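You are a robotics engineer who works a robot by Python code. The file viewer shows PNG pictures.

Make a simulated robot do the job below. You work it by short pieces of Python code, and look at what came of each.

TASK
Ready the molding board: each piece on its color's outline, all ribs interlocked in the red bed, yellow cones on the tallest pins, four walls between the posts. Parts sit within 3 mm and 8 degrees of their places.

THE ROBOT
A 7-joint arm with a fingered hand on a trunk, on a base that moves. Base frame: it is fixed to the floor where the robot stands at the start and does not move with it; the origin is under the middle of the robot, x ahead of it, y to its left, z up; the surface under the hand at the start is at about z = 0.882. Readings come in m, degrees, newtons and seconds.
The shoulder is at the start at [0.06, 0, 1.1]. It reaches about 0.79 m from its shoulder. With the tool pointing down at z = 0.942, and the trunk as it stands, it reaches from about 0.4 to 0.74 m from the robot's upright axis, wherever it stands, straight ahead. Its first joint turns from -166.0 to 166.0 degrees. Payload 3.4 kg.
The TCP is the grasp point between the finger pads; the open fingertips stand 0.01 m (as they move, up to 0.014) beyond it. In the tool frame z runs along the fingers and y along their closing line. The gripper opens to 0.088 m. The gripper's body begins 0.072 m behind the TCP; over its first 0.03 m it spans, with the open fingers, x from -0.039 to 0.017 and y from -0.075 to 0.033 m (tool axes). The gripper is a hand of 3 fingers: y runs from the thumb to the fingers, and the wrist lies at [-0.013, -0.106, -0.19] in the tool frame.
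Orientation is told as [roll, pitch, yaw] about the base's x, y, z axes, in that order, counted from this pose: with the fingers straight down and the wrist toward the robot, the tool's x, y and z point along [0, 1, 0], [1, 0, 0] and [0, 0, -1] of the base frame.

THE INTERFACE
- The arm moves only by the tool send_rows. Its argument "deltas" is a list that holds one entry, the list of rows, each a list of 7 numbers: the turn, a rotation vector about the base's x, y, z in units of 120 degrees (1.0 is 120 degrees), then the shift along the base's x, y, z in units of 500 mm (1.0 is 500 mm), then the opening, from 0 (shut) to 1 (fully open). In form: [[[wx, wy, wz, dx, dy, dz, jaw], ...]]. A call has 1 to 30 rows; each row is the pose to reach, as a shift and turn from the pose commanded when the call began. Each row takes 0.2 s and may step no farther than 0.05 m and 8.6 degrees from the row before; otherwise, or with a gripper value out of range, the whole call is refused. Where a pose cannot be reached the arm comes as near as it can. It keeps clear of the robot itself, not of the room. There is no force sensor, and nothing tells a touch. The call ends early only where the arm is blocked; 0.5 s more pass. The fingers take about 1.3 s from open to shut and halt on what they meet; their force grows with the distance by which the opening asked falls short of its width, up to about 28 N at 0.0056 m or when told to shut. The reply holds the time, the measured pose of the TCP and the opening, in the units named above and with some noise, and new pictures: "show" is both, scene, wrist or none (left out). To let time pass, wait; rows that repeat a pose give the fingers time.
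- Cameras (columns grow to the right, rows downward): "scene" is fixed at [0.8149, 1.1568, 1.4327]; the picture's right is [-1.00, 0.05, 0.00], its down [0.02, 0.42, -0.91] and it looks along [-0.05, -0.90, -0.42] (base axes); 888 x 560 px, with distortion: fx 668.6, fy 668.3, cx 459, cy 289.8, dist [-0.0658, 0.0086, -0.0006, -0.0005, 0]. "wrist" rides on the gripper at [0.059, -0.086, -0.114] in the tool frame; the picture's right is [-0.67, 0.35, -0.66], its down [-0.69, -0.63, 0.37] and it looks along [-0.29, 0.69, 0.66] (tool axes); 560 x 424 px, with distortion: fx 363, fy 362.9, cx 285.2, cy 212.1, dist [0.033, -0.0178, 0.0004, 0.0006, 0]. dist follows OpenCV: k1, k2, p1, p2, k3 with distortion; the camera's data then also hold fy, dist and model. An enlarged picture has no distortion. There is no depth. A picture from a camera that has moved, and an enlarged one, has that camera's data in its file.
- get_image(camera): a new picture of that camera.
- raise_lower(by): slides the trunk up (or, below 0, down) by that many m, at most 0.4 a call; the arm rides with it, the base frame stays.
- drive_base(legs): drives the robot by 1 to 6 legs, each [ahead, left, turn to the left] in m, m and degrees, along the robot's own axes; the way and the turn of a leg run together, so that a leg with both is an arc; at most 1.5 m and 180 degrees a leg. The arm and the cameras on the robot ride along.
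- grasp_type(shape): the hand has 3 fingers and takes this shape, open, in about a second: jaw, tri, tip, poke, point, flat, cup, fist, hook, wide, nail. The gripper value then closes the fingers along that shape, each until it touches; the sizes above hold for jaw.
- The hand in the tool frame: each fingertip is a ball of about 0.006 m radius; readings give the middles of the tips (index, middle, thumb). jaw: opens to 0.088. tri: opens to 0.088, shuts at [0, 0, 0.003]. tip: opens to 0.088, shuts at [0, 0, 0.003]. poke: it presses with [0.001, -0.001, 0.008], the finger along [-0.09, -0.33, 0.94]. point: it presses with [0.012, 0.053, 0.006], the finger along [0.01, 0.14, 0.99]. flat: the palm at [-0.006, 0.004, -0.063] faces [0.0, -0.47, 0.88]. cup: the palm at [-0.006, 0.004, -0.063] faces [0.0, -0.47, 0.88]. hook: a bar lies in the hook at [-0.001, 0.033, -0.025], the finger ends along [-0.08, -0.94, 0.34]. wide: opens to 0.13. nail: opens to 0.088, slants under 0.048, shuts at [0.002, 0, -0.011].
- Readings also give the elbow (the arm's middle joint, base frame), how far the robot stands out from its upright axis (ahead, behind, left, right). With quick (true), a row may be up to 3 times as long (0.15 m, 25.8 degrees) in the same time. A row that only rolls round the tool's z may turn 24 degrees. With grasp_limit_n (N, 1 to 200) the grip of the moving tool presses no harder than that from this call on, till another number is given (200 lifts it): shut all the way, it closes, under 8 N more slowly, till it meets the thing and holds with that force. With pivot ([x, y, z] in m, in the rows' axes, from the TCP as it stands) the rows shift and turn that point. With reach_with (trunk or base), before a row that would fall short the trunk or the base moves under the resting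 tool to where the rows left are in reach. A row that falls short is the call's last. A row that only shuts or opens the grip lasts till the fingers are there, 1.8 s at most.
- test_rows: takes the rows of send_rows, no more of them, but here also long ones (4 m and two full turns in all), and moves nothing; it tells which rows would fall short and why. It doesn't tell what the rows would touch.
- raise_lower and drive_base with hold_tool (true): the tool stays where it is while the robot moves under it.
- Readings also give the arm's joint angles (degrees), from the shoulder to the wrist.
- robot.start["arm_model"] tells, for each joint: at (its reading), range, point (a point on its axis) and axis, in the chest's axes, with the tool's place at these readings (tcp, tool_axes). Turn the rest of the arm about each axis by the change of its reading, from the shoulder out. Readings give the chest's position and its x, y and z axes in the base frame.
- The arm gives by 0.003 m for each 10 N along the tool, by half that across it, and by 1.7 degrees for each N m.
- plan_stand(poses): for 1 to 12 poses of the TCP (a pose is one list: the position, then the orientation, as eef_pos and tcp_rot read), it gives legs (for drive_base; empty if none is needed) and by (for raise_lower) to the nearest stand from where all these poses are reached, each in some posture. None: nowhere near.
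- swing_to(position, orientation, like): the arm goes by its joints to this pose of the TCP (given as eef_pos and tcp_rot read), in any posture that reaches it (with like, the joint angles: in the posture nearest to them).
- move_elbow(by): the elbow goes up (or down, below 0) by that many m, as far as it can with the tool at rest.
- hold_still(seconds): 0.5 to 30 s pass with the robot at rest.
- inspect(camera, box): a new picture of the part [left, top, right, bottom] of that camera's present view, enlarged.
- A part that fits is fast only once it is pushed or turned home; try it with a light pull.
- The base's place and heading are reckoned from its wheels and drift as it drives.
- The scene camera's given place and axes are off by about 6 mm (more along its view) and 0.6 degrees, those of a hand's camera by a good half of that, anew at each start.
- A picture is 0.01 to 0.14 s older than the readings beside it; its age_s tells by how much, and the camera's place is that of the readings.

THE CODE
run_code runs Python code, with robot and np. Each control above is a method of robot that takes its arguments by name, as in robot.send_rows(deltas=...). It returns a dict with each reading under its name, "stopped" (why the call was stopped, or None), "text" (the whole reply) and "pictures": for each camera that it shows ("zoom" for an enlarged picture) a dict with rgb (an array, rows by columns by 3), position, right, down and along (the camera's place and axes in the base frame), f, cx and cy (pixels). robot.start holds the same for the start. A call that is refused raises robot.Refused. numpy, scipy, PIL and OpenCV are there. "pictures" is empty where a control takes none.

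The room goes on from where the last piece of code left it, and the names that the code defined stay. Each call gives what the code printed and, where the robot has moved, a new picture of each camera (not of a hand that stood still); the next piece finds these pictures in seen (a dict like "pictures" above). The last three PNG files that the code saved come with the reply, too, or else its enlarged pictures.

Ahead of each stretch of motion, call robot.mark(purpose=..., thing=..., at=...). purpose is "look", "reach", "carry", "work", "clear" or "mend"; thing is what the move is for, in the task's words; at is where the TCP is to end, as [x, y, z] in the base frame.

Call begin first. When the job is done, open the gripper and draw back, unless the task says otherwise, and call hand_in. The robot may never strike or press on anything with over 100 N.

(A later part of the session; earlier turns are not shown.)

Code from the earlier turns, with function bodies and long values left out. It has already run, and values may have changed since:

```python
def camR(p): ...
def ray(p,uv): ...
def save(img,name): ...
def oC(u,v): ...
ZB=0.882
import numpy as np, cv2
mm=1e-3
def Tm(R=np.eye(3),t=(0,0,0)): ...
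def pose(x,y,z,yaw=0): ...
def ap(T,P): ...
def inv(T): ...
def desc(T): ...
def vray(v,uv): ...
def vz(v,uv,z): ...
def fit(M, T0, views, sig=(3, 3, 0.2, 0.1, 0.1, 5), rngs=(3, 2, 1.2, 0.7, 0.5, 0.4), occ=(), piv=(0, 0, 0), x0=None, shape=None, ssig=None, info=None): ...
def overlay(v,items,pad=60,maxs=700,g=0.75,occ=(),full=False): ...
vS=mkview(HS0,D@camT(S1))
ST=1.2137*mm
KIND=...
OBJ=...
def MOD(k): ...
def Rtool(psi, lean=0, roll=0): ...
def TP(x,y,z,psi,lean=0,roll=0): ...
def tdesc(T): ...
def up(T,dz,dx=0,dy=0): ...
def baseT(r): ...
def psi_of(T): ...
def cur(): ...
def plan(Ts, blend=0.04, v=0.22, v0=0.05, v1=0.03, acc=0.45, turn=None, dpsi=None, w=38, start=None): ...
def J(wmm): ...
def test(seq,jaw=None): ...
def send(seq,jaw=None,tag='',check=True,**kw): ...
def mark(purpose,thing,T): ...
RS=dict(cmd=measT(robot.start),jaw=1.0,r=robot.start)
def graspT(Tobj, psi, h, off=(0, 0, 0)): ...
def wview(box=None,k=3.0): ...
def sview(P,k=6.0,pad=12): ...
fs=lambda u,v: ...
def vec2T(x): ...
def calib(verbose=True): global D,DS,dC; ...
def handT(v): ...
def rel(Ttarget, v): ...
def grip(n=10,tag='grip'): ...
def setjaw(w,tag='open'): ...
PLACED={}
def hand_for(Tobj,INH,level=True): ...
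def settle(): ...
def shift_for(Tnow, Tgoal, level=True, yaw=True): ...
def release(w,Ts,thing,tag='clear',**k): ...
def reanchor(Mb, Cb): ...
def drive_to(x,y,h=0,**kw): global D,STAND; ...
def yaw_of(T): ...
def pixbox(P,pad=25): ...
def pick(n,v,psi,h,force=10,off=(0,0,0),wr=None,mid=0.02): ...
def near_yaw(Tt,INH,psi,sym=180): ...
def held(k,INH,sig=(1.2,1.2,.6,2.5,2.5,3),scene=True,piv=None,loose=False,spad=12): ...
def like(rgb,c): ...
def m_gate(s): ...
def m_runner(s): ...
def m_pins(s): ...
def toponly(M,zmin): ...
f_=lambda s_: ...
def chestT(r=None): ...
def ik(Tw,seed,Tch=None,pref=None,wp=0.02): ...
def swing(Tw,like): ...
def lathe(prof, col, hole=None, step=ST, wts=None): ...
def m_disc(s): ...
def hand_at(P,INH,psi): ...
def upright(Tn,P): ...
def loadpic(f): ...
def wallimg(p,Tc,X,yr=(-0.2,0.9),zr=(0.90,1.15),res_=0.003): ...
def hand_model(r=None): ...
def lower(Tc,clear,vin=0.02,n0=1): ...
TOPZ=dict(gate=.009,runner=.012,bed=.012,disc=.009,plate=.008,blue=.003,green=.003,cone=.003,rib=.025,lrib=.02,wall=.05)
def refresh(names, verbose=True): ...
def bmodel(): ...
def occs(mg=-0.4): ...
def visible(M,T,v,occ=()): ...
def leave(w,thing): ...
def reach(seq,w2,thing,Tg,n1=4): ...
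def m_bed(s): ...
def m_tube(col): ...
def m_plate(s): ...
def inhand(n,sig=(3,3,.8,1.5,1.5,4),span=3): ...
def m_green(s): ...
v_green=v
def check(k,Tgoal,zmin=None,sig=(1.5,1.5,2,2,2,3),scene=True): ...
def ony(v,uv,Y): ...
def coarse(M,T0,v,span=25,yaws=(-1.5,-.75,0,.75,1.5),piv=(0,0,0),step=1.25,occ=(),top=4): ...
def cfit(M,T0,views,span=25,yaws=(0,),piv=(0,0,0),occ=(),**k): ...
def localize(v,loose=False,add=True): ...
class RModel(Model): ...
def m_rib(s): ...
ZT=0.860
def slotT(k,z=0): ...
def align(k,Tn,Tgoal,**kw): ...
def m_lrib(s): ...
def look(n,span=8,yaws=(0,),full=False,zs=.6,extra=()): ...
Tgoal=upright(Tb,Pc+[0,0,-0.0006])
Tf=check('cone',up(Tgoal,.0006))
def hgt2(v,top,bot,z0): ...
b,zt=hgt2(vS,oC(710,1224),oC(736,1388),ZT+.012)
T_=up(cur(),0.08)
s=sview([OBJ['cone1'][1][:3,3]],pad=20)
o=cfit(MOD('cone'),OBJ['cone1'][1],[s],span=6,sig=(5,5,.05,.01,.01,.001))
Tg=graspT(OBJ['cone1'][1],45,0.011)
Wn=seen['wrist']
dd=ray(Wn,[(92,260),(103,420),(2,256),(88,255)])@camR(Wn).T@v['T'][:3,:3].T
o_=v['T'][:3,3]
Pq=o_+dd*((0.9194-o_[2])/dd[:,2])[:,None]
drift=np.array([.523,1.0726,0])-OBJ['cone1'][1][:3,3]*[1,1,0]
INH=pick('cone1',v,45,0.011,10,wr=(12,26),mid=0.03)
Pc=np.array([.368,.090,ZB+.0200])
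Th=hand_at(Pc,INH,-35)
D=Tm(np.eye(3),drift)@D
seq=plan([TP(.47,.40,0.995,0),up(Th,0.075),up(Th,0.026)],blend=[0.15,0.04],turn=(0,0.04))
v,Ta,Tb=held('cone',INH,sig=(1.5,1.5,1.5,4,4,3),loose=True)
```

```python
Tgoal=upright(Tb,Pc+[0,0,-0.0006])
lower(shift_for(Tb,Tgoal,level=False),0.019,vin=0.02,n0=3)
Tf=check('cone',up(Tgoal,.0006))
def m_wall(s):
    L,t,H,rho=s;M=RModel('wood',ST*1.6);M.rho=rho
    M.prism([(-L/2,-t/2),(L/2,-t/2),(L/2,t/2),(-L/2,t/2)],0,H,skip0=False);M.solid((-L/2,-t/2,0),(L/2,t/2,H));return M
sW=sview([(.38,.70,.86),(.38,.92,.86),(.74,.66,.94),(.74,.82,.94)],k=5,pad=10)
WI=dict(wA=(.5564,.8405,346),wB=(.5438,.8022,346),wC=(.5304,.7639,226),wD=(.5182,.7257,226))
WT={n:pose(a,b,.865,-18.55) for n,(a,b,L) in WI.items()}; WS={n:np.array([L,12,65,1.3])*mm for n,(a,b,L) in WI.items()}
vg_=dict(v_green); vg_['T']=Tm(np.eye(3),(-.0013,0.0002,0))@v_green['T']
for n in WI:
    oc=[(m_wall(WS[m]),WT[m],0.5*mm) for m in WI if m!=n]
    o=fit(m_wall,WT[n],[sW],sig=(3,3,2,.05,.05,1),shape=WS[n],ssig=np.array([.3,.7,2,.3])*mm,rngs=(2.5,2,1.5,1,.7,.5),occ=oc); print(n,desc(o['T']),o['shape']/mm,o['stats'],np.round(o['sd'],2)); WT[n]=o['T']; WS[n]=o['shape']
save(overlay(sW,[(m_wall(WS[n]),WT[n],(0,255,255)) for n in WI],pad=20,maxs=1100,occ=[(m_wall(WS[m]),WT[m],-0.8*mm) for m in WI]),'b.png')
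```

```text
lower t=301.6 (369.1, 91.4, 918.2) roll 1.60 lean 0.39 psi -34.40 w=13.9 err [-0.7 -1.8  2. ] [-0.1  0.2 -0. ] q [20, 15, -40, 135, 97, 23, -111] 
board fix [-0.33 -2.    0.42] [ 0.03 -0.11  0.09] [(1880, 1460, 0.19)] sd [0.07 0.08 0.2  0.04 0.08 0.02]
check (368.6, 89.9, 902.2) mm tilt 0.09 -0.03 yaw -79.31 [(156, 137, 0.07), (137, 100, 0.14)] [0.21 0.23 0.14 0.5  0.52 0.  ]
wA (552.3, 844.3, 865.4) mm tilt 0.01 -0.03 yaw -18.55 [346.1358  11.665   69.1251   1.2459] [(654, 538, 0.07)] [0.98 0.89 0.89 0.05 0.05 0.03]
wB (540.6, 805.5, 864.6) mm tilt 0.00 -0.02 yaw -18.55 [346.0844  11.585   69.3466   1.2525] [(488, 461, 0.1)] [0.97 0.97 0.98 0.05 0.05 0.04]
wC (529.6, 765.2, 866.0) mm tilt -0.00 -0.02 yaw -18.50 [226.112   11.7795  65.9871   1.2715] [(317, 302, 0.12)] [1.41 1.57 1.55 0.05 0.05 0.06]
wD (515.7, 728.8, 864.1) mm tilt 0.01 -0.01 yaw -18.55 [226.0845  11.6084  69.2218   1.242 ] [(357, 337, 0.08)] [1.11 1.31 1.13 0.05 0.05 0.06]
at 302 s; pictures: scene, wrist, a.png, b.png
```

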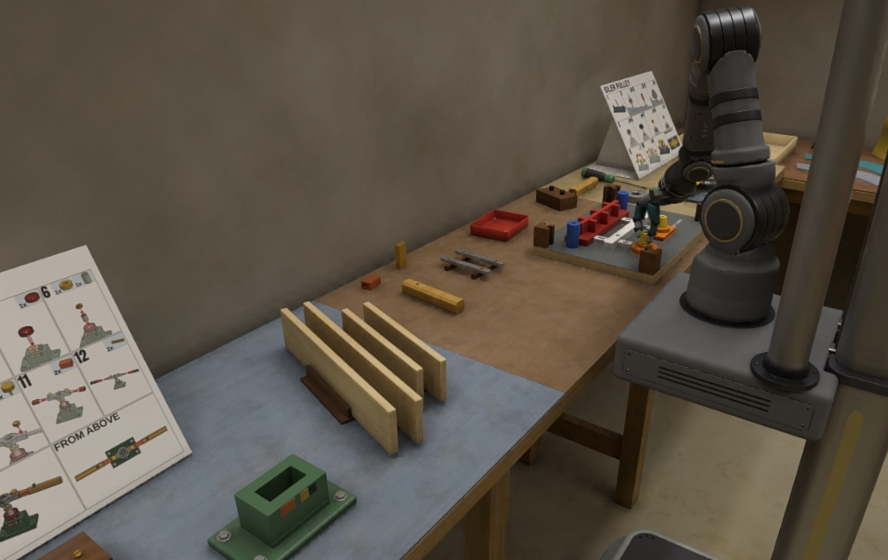

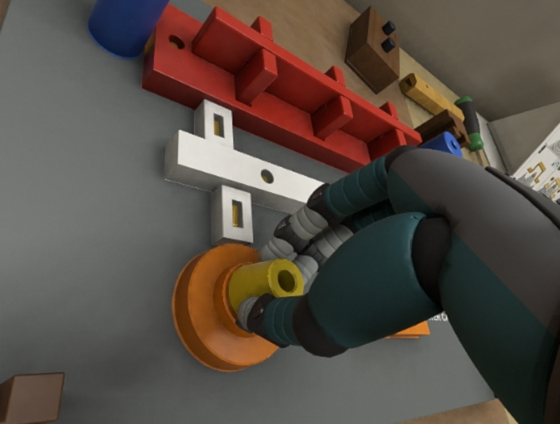

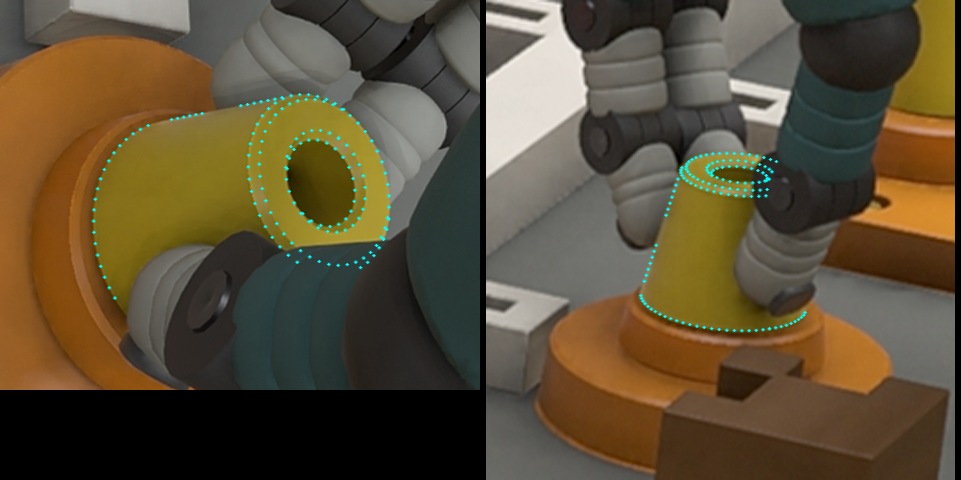

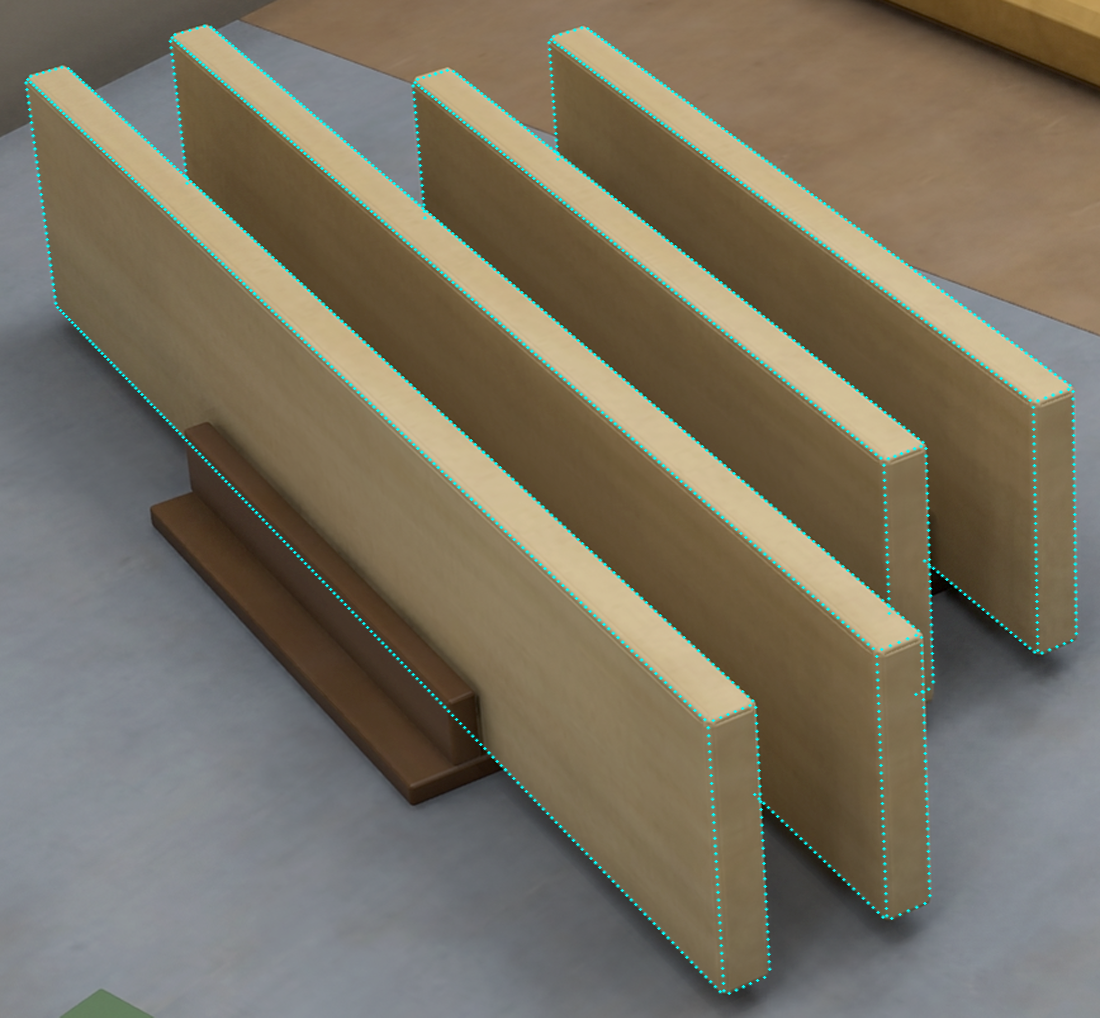

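```python
import inspect as _ins
r=robot.get_image(camera='scene'); im=r['pictures']['scene']['rgb']
import cv2
save(cv2.resize(im,None,fx=1.5,fy=1.5,interpolation=cv2.INTER_CUBIC),'a.png')
print(tdesc(cur()))
```

```text
(369.7, 92.2, 916.2) roll 1.76 lean 0.51 psi -34.34
at 302 s; pictures: a.png
```

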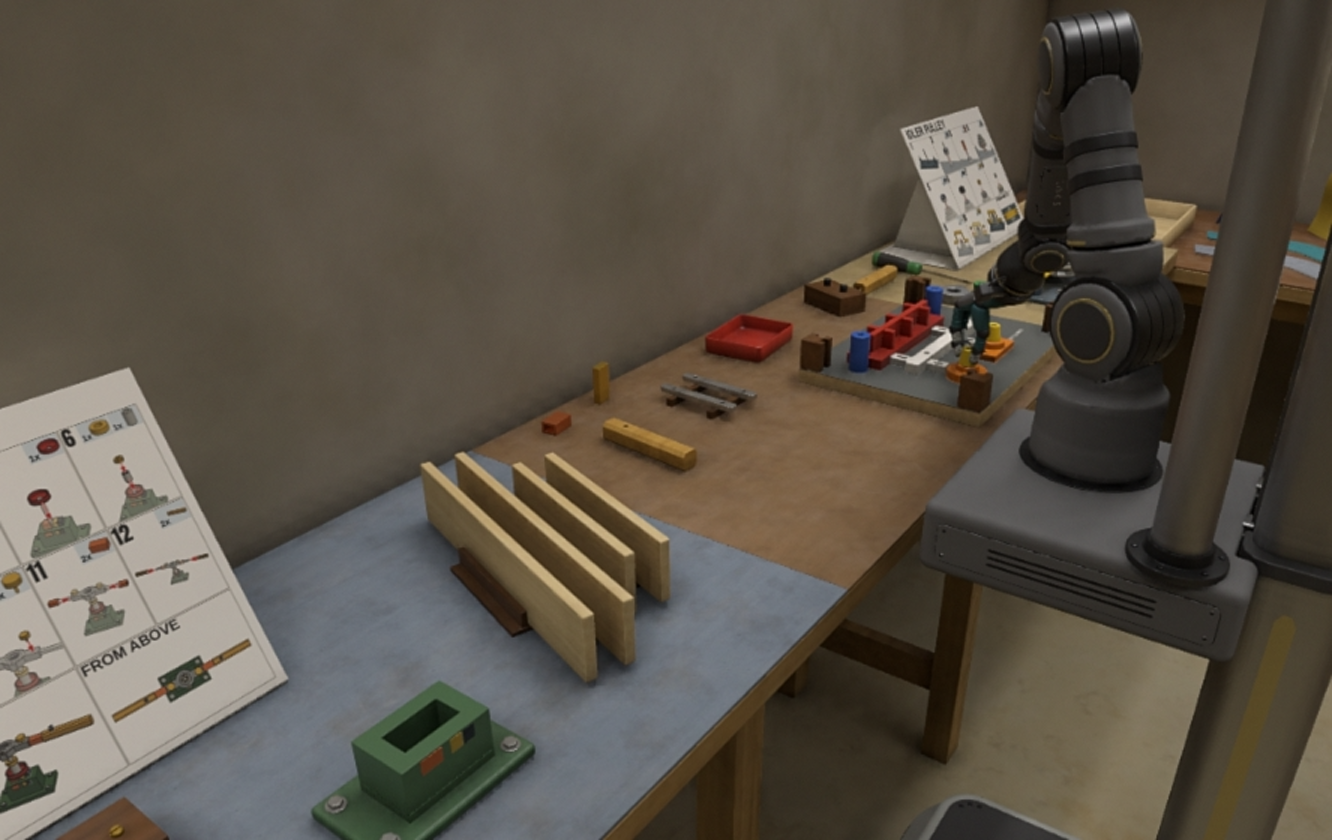

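```python
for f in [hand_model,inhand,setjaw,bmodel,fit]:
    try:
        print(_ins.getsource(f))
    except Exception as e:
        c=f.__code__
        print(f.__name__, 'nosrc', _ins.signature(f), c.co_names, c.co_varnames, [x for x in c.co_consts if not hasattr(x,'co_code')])
print(np.round(vS['T'],3))
print(np.round(np.array(RS['r']['fingertips'])*1000,1), RS['r']['width'])
for n,(k,T) in PLACED.items(): print(n,desc(T))
v=wview(); save(cv2.resize(v['rgb'],None,fx=.6,fy=.6,interpolation=cv2.INTER_AREA) if 'rgb' in v else np.zeros((10,10,3),np.uint8),'a.png'); print(v.keys())
```

```text
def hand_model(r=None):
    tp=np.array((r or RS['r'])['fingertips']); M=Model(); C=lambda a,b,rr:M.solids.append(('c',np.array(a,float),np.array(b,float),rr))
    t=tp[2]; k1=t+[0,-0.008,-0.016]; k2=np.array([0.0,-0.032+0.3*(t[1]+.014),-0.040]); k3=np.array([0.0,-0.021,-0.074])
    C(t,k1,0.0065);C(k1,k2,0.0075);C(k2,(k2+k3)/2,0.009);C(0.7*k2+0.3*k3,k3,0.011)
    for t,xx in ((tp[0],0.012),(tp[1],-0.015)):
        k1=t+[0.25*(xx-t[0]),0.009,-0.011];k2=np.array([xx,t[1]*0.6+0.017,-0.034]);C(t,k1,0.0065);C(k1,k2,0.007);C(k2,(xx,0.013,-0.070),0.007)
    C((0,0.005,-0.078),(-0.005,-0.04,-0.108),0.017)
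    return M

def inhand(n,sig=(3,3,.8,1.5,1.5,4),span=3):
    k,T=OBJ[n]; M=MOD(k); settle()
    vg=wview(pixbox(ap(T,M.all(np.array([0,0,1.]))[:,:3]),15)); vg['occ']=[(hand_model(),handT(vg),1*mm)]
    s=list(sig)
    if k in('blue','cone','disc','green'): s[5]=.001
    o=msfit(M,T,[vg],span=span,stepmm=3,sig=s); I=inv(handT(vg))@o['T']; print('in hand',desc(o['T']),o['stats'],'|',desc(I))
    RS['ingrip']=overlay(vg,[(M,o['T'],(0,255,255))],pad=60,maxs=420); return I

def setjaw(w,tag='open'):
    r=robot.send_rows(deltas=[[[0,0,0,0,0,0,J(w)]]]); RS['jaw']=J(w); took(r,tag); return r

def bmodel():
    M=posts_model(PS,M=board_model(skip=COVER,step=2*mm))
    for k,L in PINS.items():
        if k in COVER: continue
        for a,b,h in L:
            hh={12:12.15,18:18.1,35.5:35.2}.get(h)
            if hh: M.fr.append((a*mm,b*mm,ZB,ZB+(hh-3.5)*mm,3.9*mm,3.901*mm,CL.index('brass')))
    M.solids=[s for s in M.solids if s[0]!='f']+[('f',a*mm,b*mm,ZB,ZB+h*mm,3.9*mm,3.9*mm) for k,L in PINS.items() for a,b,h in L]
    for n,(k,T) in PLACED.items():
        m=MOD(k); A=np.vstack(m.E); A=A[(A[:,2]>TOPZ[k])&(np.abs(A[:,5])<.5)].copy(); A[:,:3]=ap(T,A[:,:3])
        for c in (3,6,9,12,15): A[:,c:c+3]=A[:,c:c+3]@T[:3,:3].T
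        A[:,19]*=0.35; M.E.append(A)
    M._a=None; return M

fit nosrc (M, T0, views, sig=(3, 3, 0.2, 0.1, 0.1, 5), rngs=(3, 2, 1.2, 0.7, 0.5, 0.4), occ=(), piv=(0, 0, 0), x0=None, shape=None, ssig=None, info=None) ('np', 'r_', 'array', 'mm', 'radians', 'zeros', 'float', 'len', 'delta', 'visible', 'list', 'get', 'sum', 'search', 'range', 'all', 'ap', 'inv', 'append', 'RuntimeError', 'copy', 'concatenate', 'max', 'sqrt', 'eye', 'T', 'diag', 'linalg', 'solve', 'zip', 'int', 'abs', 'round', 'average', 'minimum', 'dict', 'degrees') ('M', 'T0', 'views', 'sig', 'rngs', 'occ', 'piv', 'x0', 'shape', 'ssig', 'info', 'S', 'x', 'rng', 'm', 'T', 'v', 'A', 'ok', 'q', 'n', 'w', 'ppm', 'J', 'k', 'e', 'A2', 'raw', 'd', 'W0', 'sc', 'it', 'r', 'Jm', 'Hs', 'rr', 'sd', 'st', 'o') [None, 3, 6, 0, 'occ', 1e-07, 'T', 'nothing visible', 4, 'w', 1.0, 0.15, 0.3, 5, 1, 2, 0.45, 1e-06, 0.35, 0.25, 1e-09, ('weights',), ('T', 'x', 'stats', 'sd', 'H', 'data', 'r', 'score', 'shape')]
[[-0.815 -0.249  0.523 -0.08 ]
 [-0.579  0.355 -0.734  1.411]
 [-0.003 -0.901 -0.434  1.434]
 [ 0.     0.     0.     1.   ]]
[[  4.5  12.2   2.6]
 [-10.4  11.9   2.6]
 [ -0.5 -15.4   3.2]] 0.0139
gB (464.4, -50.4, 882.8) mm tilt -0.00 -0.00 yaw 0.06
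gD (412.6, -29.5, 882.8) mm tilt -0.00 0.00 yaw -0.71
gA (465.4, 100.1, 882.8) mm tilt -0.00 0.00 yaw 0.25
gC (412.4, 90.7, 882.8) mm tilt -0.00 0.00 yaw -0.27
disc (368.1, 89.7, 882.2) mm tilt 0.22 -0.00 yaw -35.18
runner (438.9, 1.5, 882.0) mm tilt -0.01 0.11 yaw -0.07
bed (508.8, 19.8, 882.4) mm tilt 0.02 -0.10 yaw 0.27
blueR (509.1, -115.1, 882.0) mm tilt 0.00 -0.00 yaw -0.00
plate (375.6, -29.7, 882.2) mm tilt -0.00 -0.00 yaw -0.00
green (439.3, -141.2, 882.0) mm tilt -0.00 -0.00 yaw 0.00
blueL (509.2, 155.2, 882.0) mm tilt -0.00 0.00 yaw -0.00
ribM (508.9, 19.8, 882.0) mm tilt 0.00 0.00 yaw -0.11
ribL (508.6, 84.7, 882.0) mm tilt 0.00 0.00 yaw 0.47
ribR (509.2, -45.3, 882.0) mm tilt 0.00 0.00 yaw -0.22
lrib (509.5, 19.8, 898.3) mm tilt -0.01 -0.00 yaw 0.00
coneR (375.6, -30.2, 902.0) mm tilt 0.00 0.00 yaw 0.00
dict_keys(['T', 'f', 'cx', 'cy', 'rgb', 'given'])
at 302 s; pictures: a.png
```

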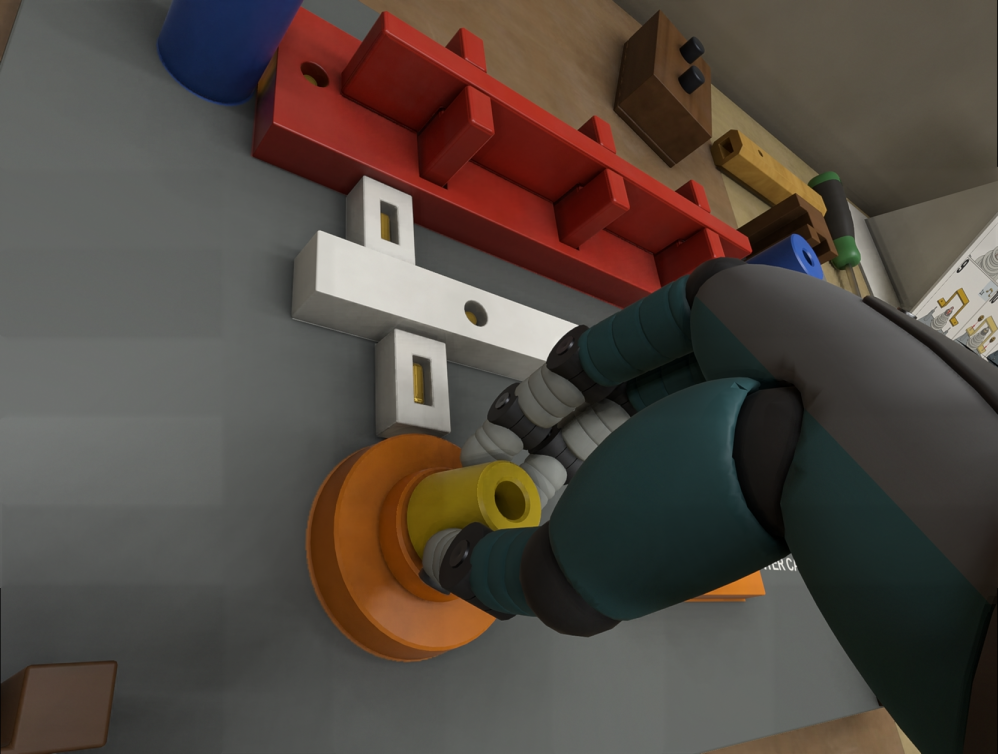

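```python
KIND['wallL']=[m_wall,np.array([0.3459,0.0117,0.0697,0.00125])]; KIND['wallS']=[m_wall,np.array([0.2259,0.0117,0.0697,0.00125])]
TOPZ['wallL']=TOPZ['wallS']=0.05
OBJ['wA']=['wallL',pose(.5523,.8443,.8646,-18.55)];OBJ['wB']=['wallL',pose(.5406,.8055,.8646,-18.55)]
OBJ['wC']=['wallS',pose(.5282,.7671,.8646,-18.55)];OBJ['wD']=['wallS',pose(.5157,.7288,.8646,-18.55)]
WN=['wA','wB','wC','wD']
def wallocc(n,names=None): return [(MOD(OBJ[m][0]),OBJ[m][1],-0.3*mm) for m in (names or WN) if m!=n]
P=np.vstack([ap(OBJ[n][1],MOD(OBJ[n][0]).all(np.array([0,0,1.]))[:,:3]) for n in WN]); s=sview(P,k=4.0); s['occ']=[]
for n in WN:
    o=fit(MOD(OBJ[n][0]),OBJ[n][1],[s],sig=(3,3,.05,.05,.05,1),rngs=(2,1.2,.7,.5),occ=wallocc(n)); print(n,desc(o['T']),o['stats'],np.round(o['sd'],2)); OBJ[n][1]=o['T']
save(overlay(s,[(MOD(OBJ[n][0]),OBJ[n][1],(0,255,255)) for n in WN],pad=30,maxs=1000),'a.png')
Tg=graspT(OBJ['wD'][1],71.45,0.060,(-0.010,0,0)); H=up(Tg,0.045); print(tdesc(Tg))
C=cur(); seq=plan([up(C,0.075),TP(.52,.40,1.0,20),H],blend=0.06,v=0.25,v0=0.06,v1=0.04,turn=(0.035,0.03)); print(len(seq),test(seq))
for T in seq: print(tdesc(T), np.round(np.linalg.norm((ap(T,np.array([-0.013,-0.106,-0.19]))-np.array([.119,.378,1.1]))[:2]),3))
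```

```text
wA (552.8, 843.9, 864.6) mm tilt -0.03 -0.02 yaw -18.51 [(657, 527, 0.15)] [0.17 0.11 0.05 0.04 0.04 0.02]
wB (540.2, 805.9, 864.6) mm tilt 0.00 0.00 yaw -18.56 [(493, 458, 0.14)] [0.19 0.12 0.05 0.05 0.04 0.03]
wC (527.0, 768.1, 864.6) mm tilt -0.00 -0.01 yaw -18.53 [(321, 314, 0.09)] [0.19 0.14 0.05 0.05 0.04 0.04]
wD (514.6, 730.1, 864.6) mm tilt 0.00 -0.00 yaw -18.58 [(362, 326, 0.16)] [0.18 0.13 0.05 0.05 0.04 0.05]
(503.9, 734.2, 927.6) roll 0.00 lean -0.00 psi 71.45
19 True
(369.7, 92.4, 937.3) roll 1.76 lean 0.51 psi -34.34 0.284
(374.9, 103.0, 973.1) roll 1.73 lean 0.50 psi -32.18 0.28
(393.8, 141.7, 992.5) roll 1.64 lean 0.48 psi -26.73 0.266
(415.2, 185.5, 993.9) roll 1.52 lean 0.44 psi -19.93 0.256
(435.4, 226.8, 995.0) roll 1.40 lean 0.41 psi -12.52 0.253
(453.8, 264.5, 996.1) roll 1.28 lean 0.37 psi -5.10 0.257
(471.1, 300.0, 997.1) roll 1.15 lean 0.34 psi 2.31 0.265
(487.8, 334.2, 998.1) roll 1.03 lean 0.30 psi 9.72 0.277
(503.1, 368.2, 998.8) roll 0.90 lean 0.26 psi 17.14 0.292
(513.2, 404.1, 998.3) roll 0.78 lean 0.23 psi 24.55 0.305
(517.3, 441.5, 996.5) roll 0.66 lean 0.19 psi 31.96 0.316
(516.1, 480.2, 993.4) roll 0.53 lean 0.16 psi 39.38 0.325
(514.2, 520.8, 990.1) roll 0.41 lean 0.12 psi 46.79 0.337
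(512.1, 564.8, 986.5) roll 0.29 lean 0.08 psi 54.20 0.354
(509.7, 613.0, 982.5) roll 0.17 lean 0.05 psi 61.38 0.377
(507.5, 660.0, 978.7) roll 0.07 lean 0.02 psi 67.22 0.402
(505.7, 696.7, 975.7) roll 0.01 lean 0.00 psi 70.82 0.423
(504.5, 721.4, 973.6) roll -0.00 lean 0.00 psi 71.45 0.435
(503.9, 734.2, 972.6) roll -0.00 lean 0.00 psi 71.45 0.442
at 302 s; pictures: scene, wrist, a.png
```

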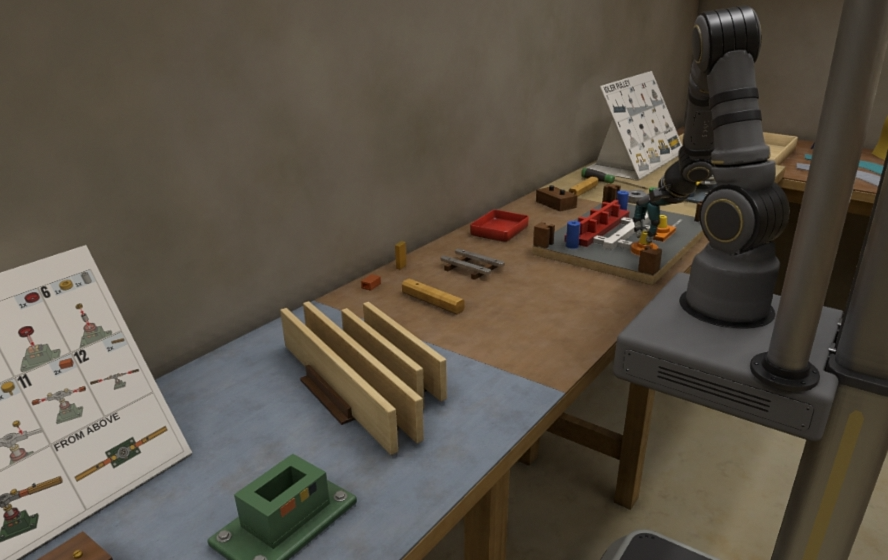

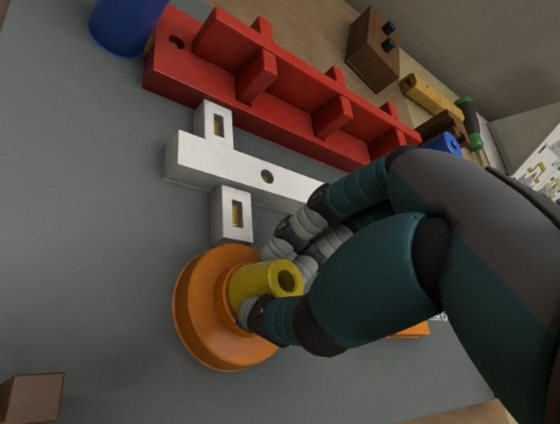

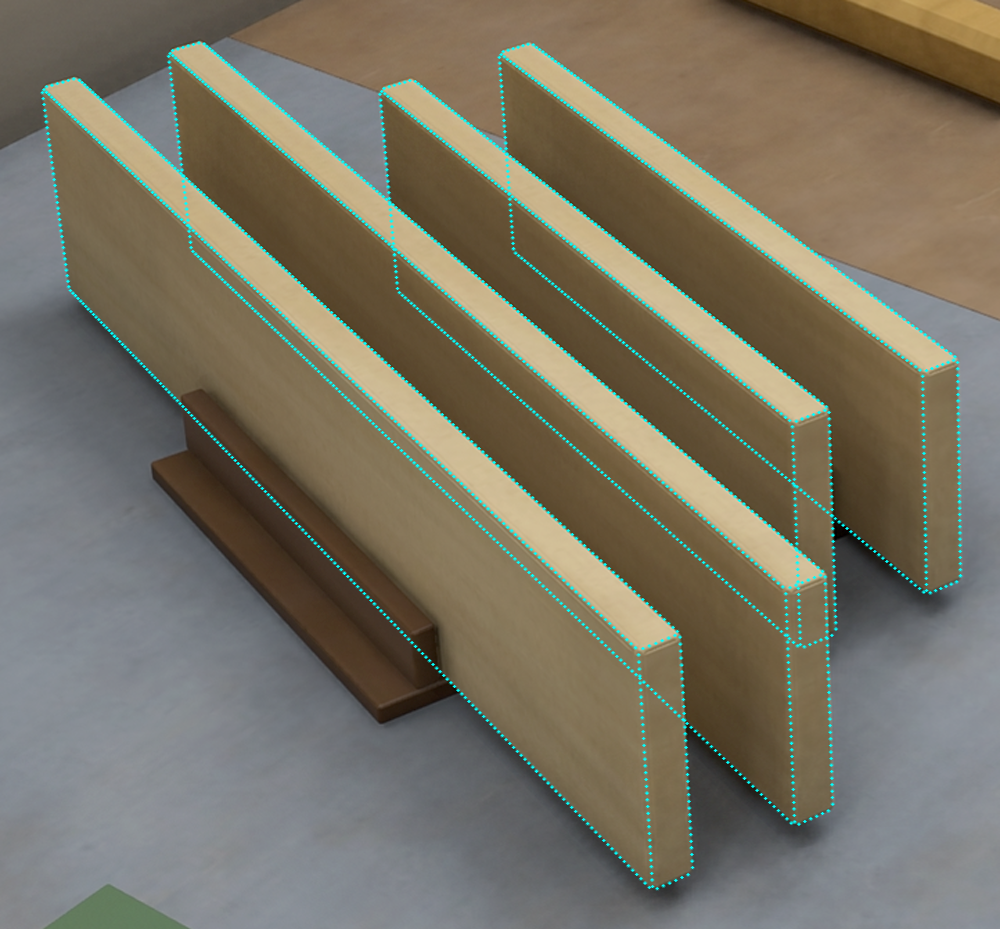

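```python
PLACED['coneL']=('cone',pose(Tf[0,3],Tf[1,3],ZB+.020))
leave(38,'yellow cone')
reach(seq,21,'short wall',Tg,n1=4)
print(RS['r']['joint angles'],np.round(np.array(RS['r']['fingertips'])*1000,1).tolist())
v=look('wD',span=10,yaws=(-1,0,1),full=True,extra=wallocc('wD'))
```

```text
open t=303.1 (371.4, 90.5, 918.2) roll 1.70 lean 0.49 psi -34.35 w=38.0 err [ 1.8 -1.8  2.1] [-0.   0.1 -0. ] q [20, 15, -40, 135, 98, 24, -111] 
hover t=308.2 (505.5, 731.4, 973.7) roll 0.01 lean -0.40 psi 71.35 w=21.8 err [ 1.6 -2.8  1.1] [-0.4  0.1 -0.1] q [-34, 30, 0, 93, 41, 33, -67] 
[-33.5, 30.5, 0.5, 92.8, 40.8, 32.6, -67.0] [[5.4, 15.6, 2.7], [-9.1, 17.7, 3.2], [0.2, -17.2, 1.3]]
wD (511.8, 733.0, 865.0) mm tilt -0.03 0.00 yaw -18.62 moved [-2.9  2.9  0.4] [(326, 238, 0.08)] [0.11 0.25 0.45 0.09 0.09 0.06]
at 308 s; pictures: scene, wrist, a.png
```

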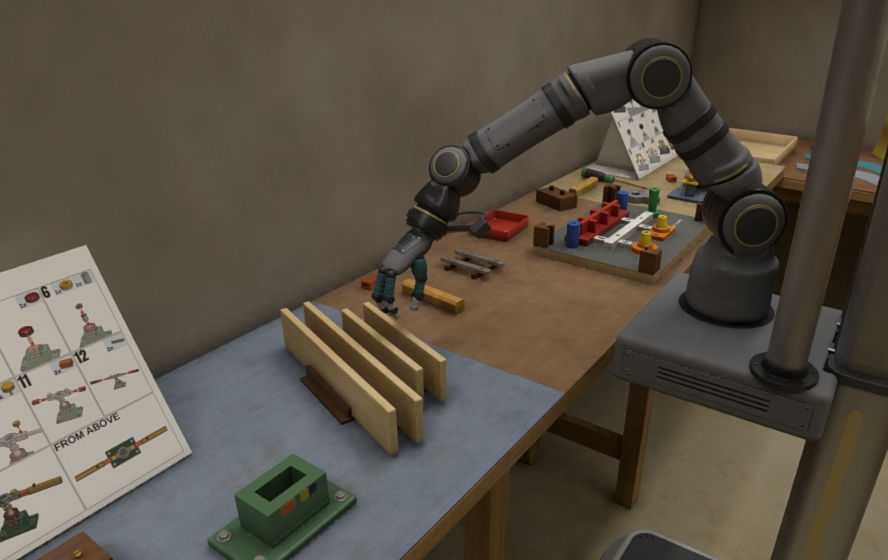

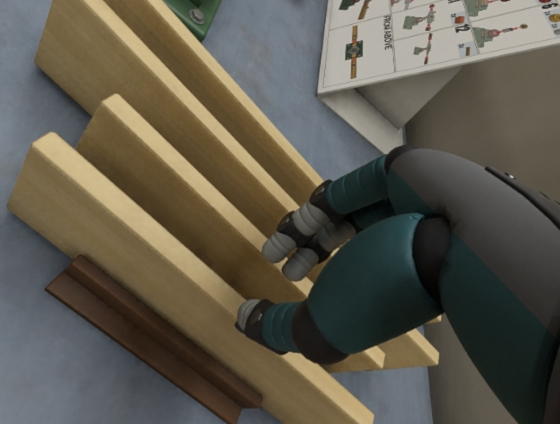

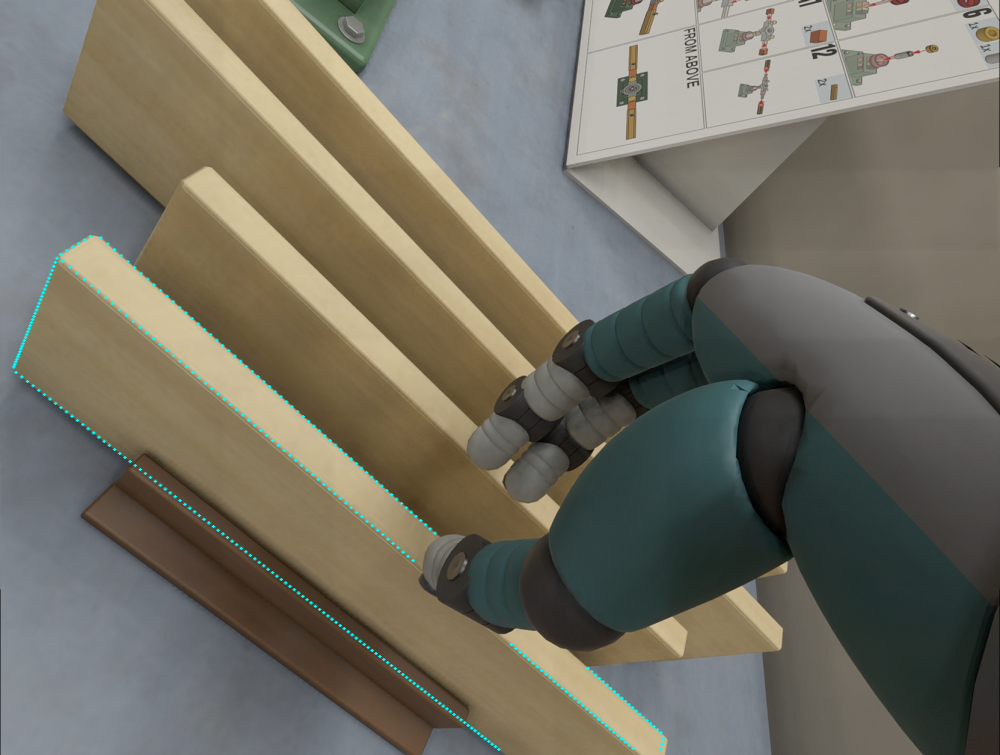

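```python
INH=pick('wD',v,71.4,0.0605,force=28,off=(-0.010,-0.001,0),wr=(1,14),mid=0.02)
v2=wview(); save(overlay(v2,[(MOD('wallS'),handT(v2)@INH,(0,255,255))],pad=90,maxs=1000,full=True),'a.png')
```

```text
down t=309.5 (501.0, 735.5, 928.9) roll 0.01 lean -0.40 psi 71.35 w=21.8 err [ 1.1 -3.3  1.2] [-0.4  0.1 -0.2] q [-31, 35, 5, 95, 44, 26, -73] 
grip t=310.7 (500.8, 735.7, 928.4) roll 0.01 lean -0.40 psi 71.35 w=8.0 err [ 1.  -3.2  0.7] [-0.4  0.1 -0.2] q [-31, 35, 5, 95, 44, 26, -73] 
  tips [[2.8, 7.9, 3.1], [-8.4, 8.2, 3.0], [-0.5, -9.8, 1.9]]
in hand (512.9, 733.9, 865.1) mm tilt 1.04 -0.03 yaw -19.11 [(308, 229, 0.08)] | (-13.0, 1.7, 62.9) mm tilt -178.51 0.13 yaw -179.50
at 311 s; pictures: scene, wrist, a.png
```

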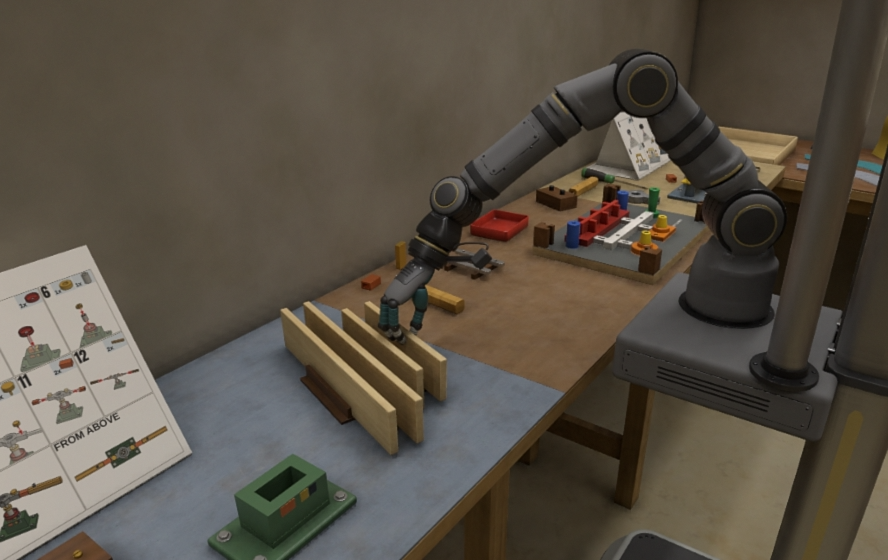

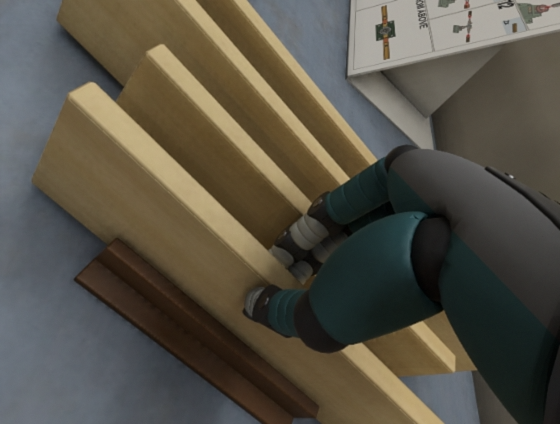

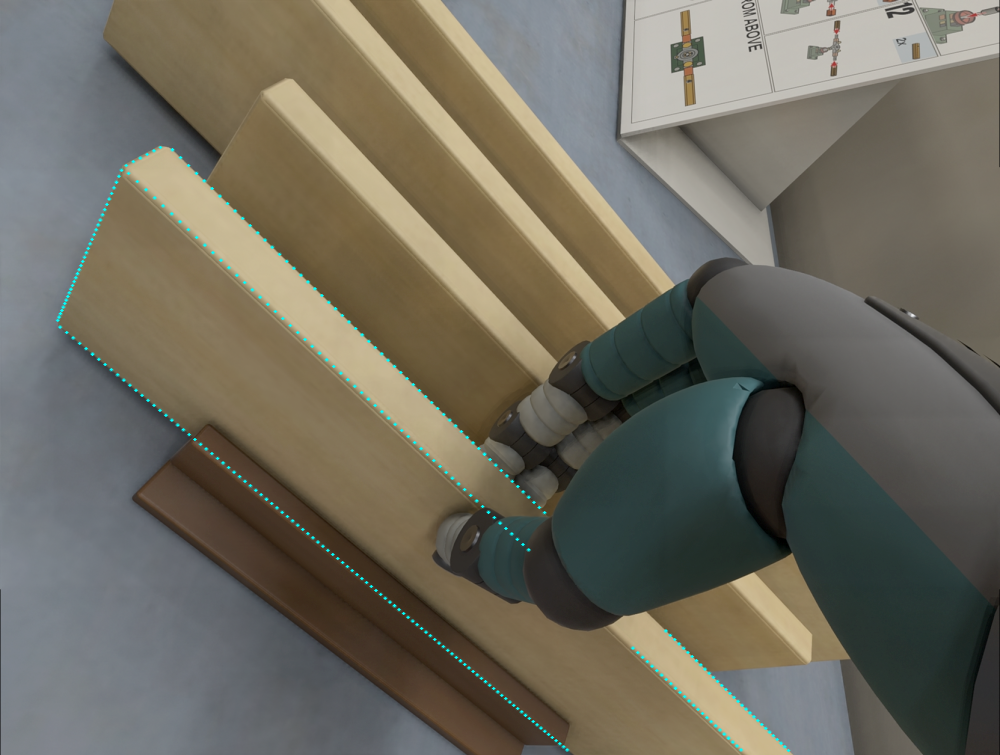

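```python
ZP=ZB+0.0447
Tgoal=pose(.444,-.18185,ZB,180)
Hh=hand_for(up(Tgoal,0.0447+0.006),INH); print(tdesc(Hh))
C=cur(); zc=C[2,3]+0.112
seq=plan([up(C,0.112),TP(.52,.36,zc,0),up(Hh,zc-Hh[2,3]),Hh],blend=0.04,v=0.24,v0=0.05,v1=0.03,acc=0.35,turn=(0.085,0.06),dpsi=psi_of(Hh)-psi_of(C)); print(len(seq),test(seq))
def wallmin(T,k,I):
    L=KIND[k][1][0]/2; return ap(T@I,np.array([[-L,0,0],[L,0,0.]]))
for T in seq: print(tdesc(T), np.round(np.linalg.norm((ap(T,np.array([-0.013,-0.106,-0.19]))-np.array([.119,.378,1.1]))[:2]),3), np.round(wallmin(T,'wallS',INH)*1000).tolist())
print(test([Hh,hand_for(Tgoal,INH)]))
```

```text
(457.0, -180.0, 995.6) roll 0.00 lean -0.00 psi -89.50
29 True
(499.8, 738.9, 945.4) roll -0.00 lean 0.00 psi 71.55 0.442 [[406.0, 773.0, 882.0], [620.0, 700.0, 883.0]]
(499.8, 738.9, 976.5) roll -0.00 lean 0.00 psi 71.55 0.442 [[406.0, 773.0, 913.0], [620.0, 700.0, 914.0]]
(500.0, 735.3, 1020.0) roll -0.00 lean 0.00 psi 70.85 0.439 [[407.0, 771.0, 957.0], [619.0, 695.0, 957.0]]
(502.1, 696.1, 1039.7) roll -0.00 lean 0.00 psi 65.82 0.413 [[412.0, 739.0, 977.0], [617.0, 645.0, 977.0]]
(504.6, 649.1, 1039.7) roll -0.00 lean 0.00 psi 59.65 0.384 [[420.0, 702.0, 977.0], [614.0, 586.0, 977.0]]
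(507.1, 602.3, 1039.7) roll -0.00 lean 0.00 psi 52.48 0.359 [[429.0, 665.0, 977.0], [607.0, 526.0, 977.0]]
(509.4, 558.8, 1039.7) roll -0.00 lean 0.00 psi 45.04 0.339 [[441.0, 631.0, 977.0], [599.0, 470.0, 977.0]]
(511.6, 518.6, 1039.7) roll -0.00 lean 0.00 psi 37.59 0.323 [[453.0, 599.0, 977.0], [589.0, 419.0, 977.0]]
(513.6, 480.7, 1039.7) roll -0.00 lean 0.00 psi 30.14 0.312 [[466.0, 568.0, 977.0], [577.0, 372.0, 977.0]]
(515.5, 444.5, 1039.7) roll -0.00 lean 0.00 psi 22.69 0.304 [[479.0, 538.0, 977.0], [565.0, 329.0, 977.0]]
(517.4, 409.4, 1039.7) roll -0.00 lean 0.00 psi 15.25 0.3 [[494.0, 506.0, 977.0], [551.0, 288.0, 977.0]]
(518.5, 375.1, 1039.7) roll -0.00 lean 0.00 psi 7.80 0.298 [[508.0, 474.0, 977.0], [536.0, 250.0, 977.0]]
(517.3, 341.3, 1039.7) roll -0.00 lean -0.00 psi 0.35 0.297 [[519.0, 441.0, 977.0], [519.0, 215.0, 977.0]]
(513.9, 308.0, 1039.7) roll 0.00 lean -0.00 psi -7.09 0.296 [[529.0, 407.0, 977.0], [499.0, 183.0, 977.0]]
(510.1, 274.8, 1039.7) roll 0.00 lean -0.00 psi -14.54 0.299 [[538.0, 371.0, 977.0], [479.0, 153.0, 977.0]]
(506.2, 241.4, 1039.7) roll 0.00 lean -0.00 psi -21.99 0.304 [[546.0, 333.0, 977.0], [460.0, 124.0, 977.0]]
(502.2, 207.6, 1039.7) roll 0.00 lean -0.00 psi -29.44 0.313 [[554.0, 293.0, 977.0], [441.0, 98.0, 977.0]]
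(498.2, 173.2, 1039.7) roll 0.00 lean -0.00 psi -36.88 0.324 [[560.0, 251.0, 977.0], [423.0, 72.0, 977.0]]
(494.1, 137.8, 1039.7) roll 0.00 lean -0.00 psi -44.33 0.339 [[566.0, 207.0, 977.0], [407.0, 47.0, 977.0]]
(489.8, 101.0, 1039.7) roll 0.00 lean -0.00 psi -51.78 0.357 [[570.0, 161.0, 977.0], [391.0, 22.0, 977.0]]
(485.3, 62.3, 1039.7) roll 0.00 lean -0.00 psi -59.23 0.38 [[572.0, 111.0, 977.0], [377.0, -3.0, 977.0]]
(480.4, 20.8, 1039.7) roll 0.00 lean -0.00 psi -66.67 0.406 [[573.0, 58.0, 977.0], [365.0, -30.0, 977.0]]
(475.2, -24.5, 1039.7) roll 0.00 lean -0.00 psi -74.09 0.438 [[572.0, 0.0, 977.0], [354.0, -60.0, 977.0]]
(469.7, -71.3, 1039.7) roll 0.00 lean -0.00 psi -80.79 0.472 [[569.0, -58.0, 977.0], [345.0, -92.0, 977.0]]
(464.4, -116.6, 1039.7) roll 0.00 lean -0.00 psi -86.27 0.508 [[564.0, -113.0, 977.0], [339.0, -126.0, 977.0]]
(460.1, -153.6, 1038.3) roll 0.00 lean -0.00 psi -89.50 0.537 [[560.0, -155.0, 975.0], [334.0, -155.0, 976.0]]
(457.6, -175.3, 1022.5) roll 0.00 lean -0.00 psi -89.50 0.553 [[558.0, -177.0, 959.0], [332.0, -177.0, 960.0]]
(457.0, -179.9, 1004.8) roll 0.00 lean -0.00 psi -89.50 0.556 [[557.0, -182.0, 942.0], [331.0, -182.0, 942.0]]
(457.0, -180.0, 995.6) roll 0.00 lean -0.00 psi -89.50 0.556 [[557.0, -182.0, 932.0], [331.0, -182.0, 933.0]]
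True
at 311 s; pictures: scene, wrist
```

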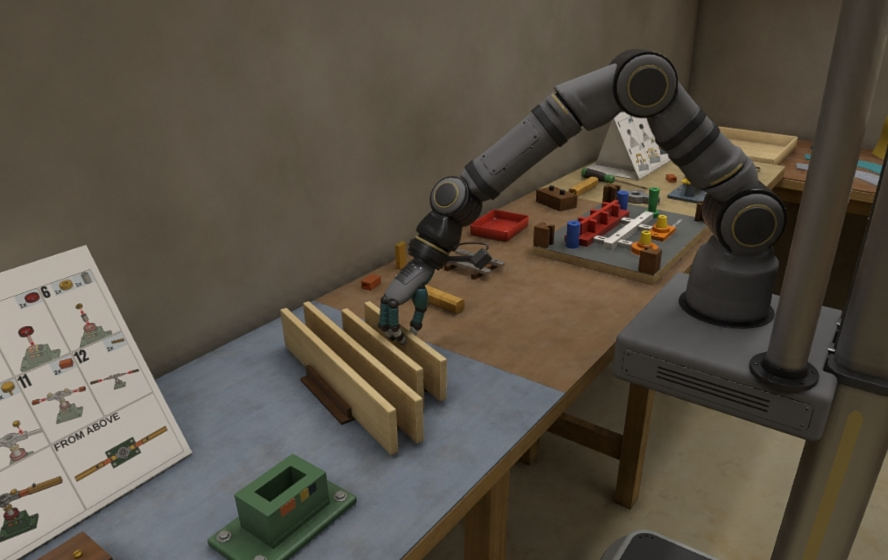

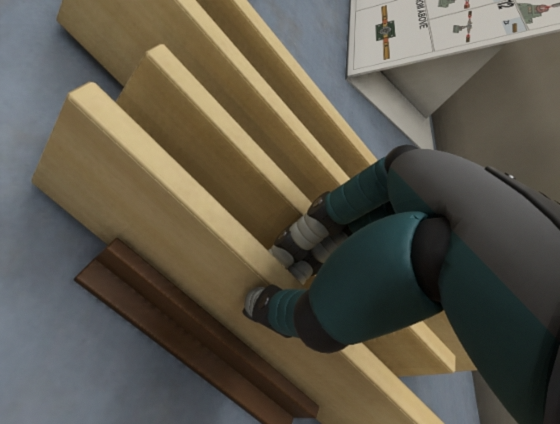

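```python
Hh=hand_for(up(Tgoal,0.0447+0.011),INH)
seq=plan([up(C,0.112),TP(.52,.36,zc,0),up(Hh,zc-Hh[2,3]),Hh],blend=0.04,v=0.24,v0=0.04,v1=0.03,acc=0.33,turn=(0.085,0.06),dpsi=psi_of(Hh)-psi_of(C))
mark('carry','short wall',hand_for(Tgoal,INH)); send(seq,tag='carry')
v,Ta,Tb=held('wallS',INH,sig=(2,2,1.5,3,3,3))
```

```text
carry t=317.4 (457.7, -182.9, 1001.5) roll -0.01 lean -0.31 psi -89.45 w=5.0 err [ 0.7 -2.9  0.9] [0.3 0.  0.1] q [45, 64, -32, 36, 8, 53, 34] 
board fix [0.02 0.91 0.5 ] [ 0.05 -0.01  0.09] [(563, 421, 0.14)] sd [0.18 0.18 0.26 0.13 0.11 0.07]
wrist (449.7, -183.0, 936.5) mm tilt -0.42 4.46 yaw -177.92 [(318, 198, 0.1)] [0.52 1.   1.14 1.21 0.55 0.44] shift [-0.1 -0.5  0.2]
both  (449.6, -180.4, 938.2) mm tilt -1.48 4.40 yaw -177.97 [(316, 190, 0.12), (440, 313, 0.18)] [0.13 0.14 0.11 0.35 0.07 0.09]
at 317 s; pictures: scene, wrist, a.png
```

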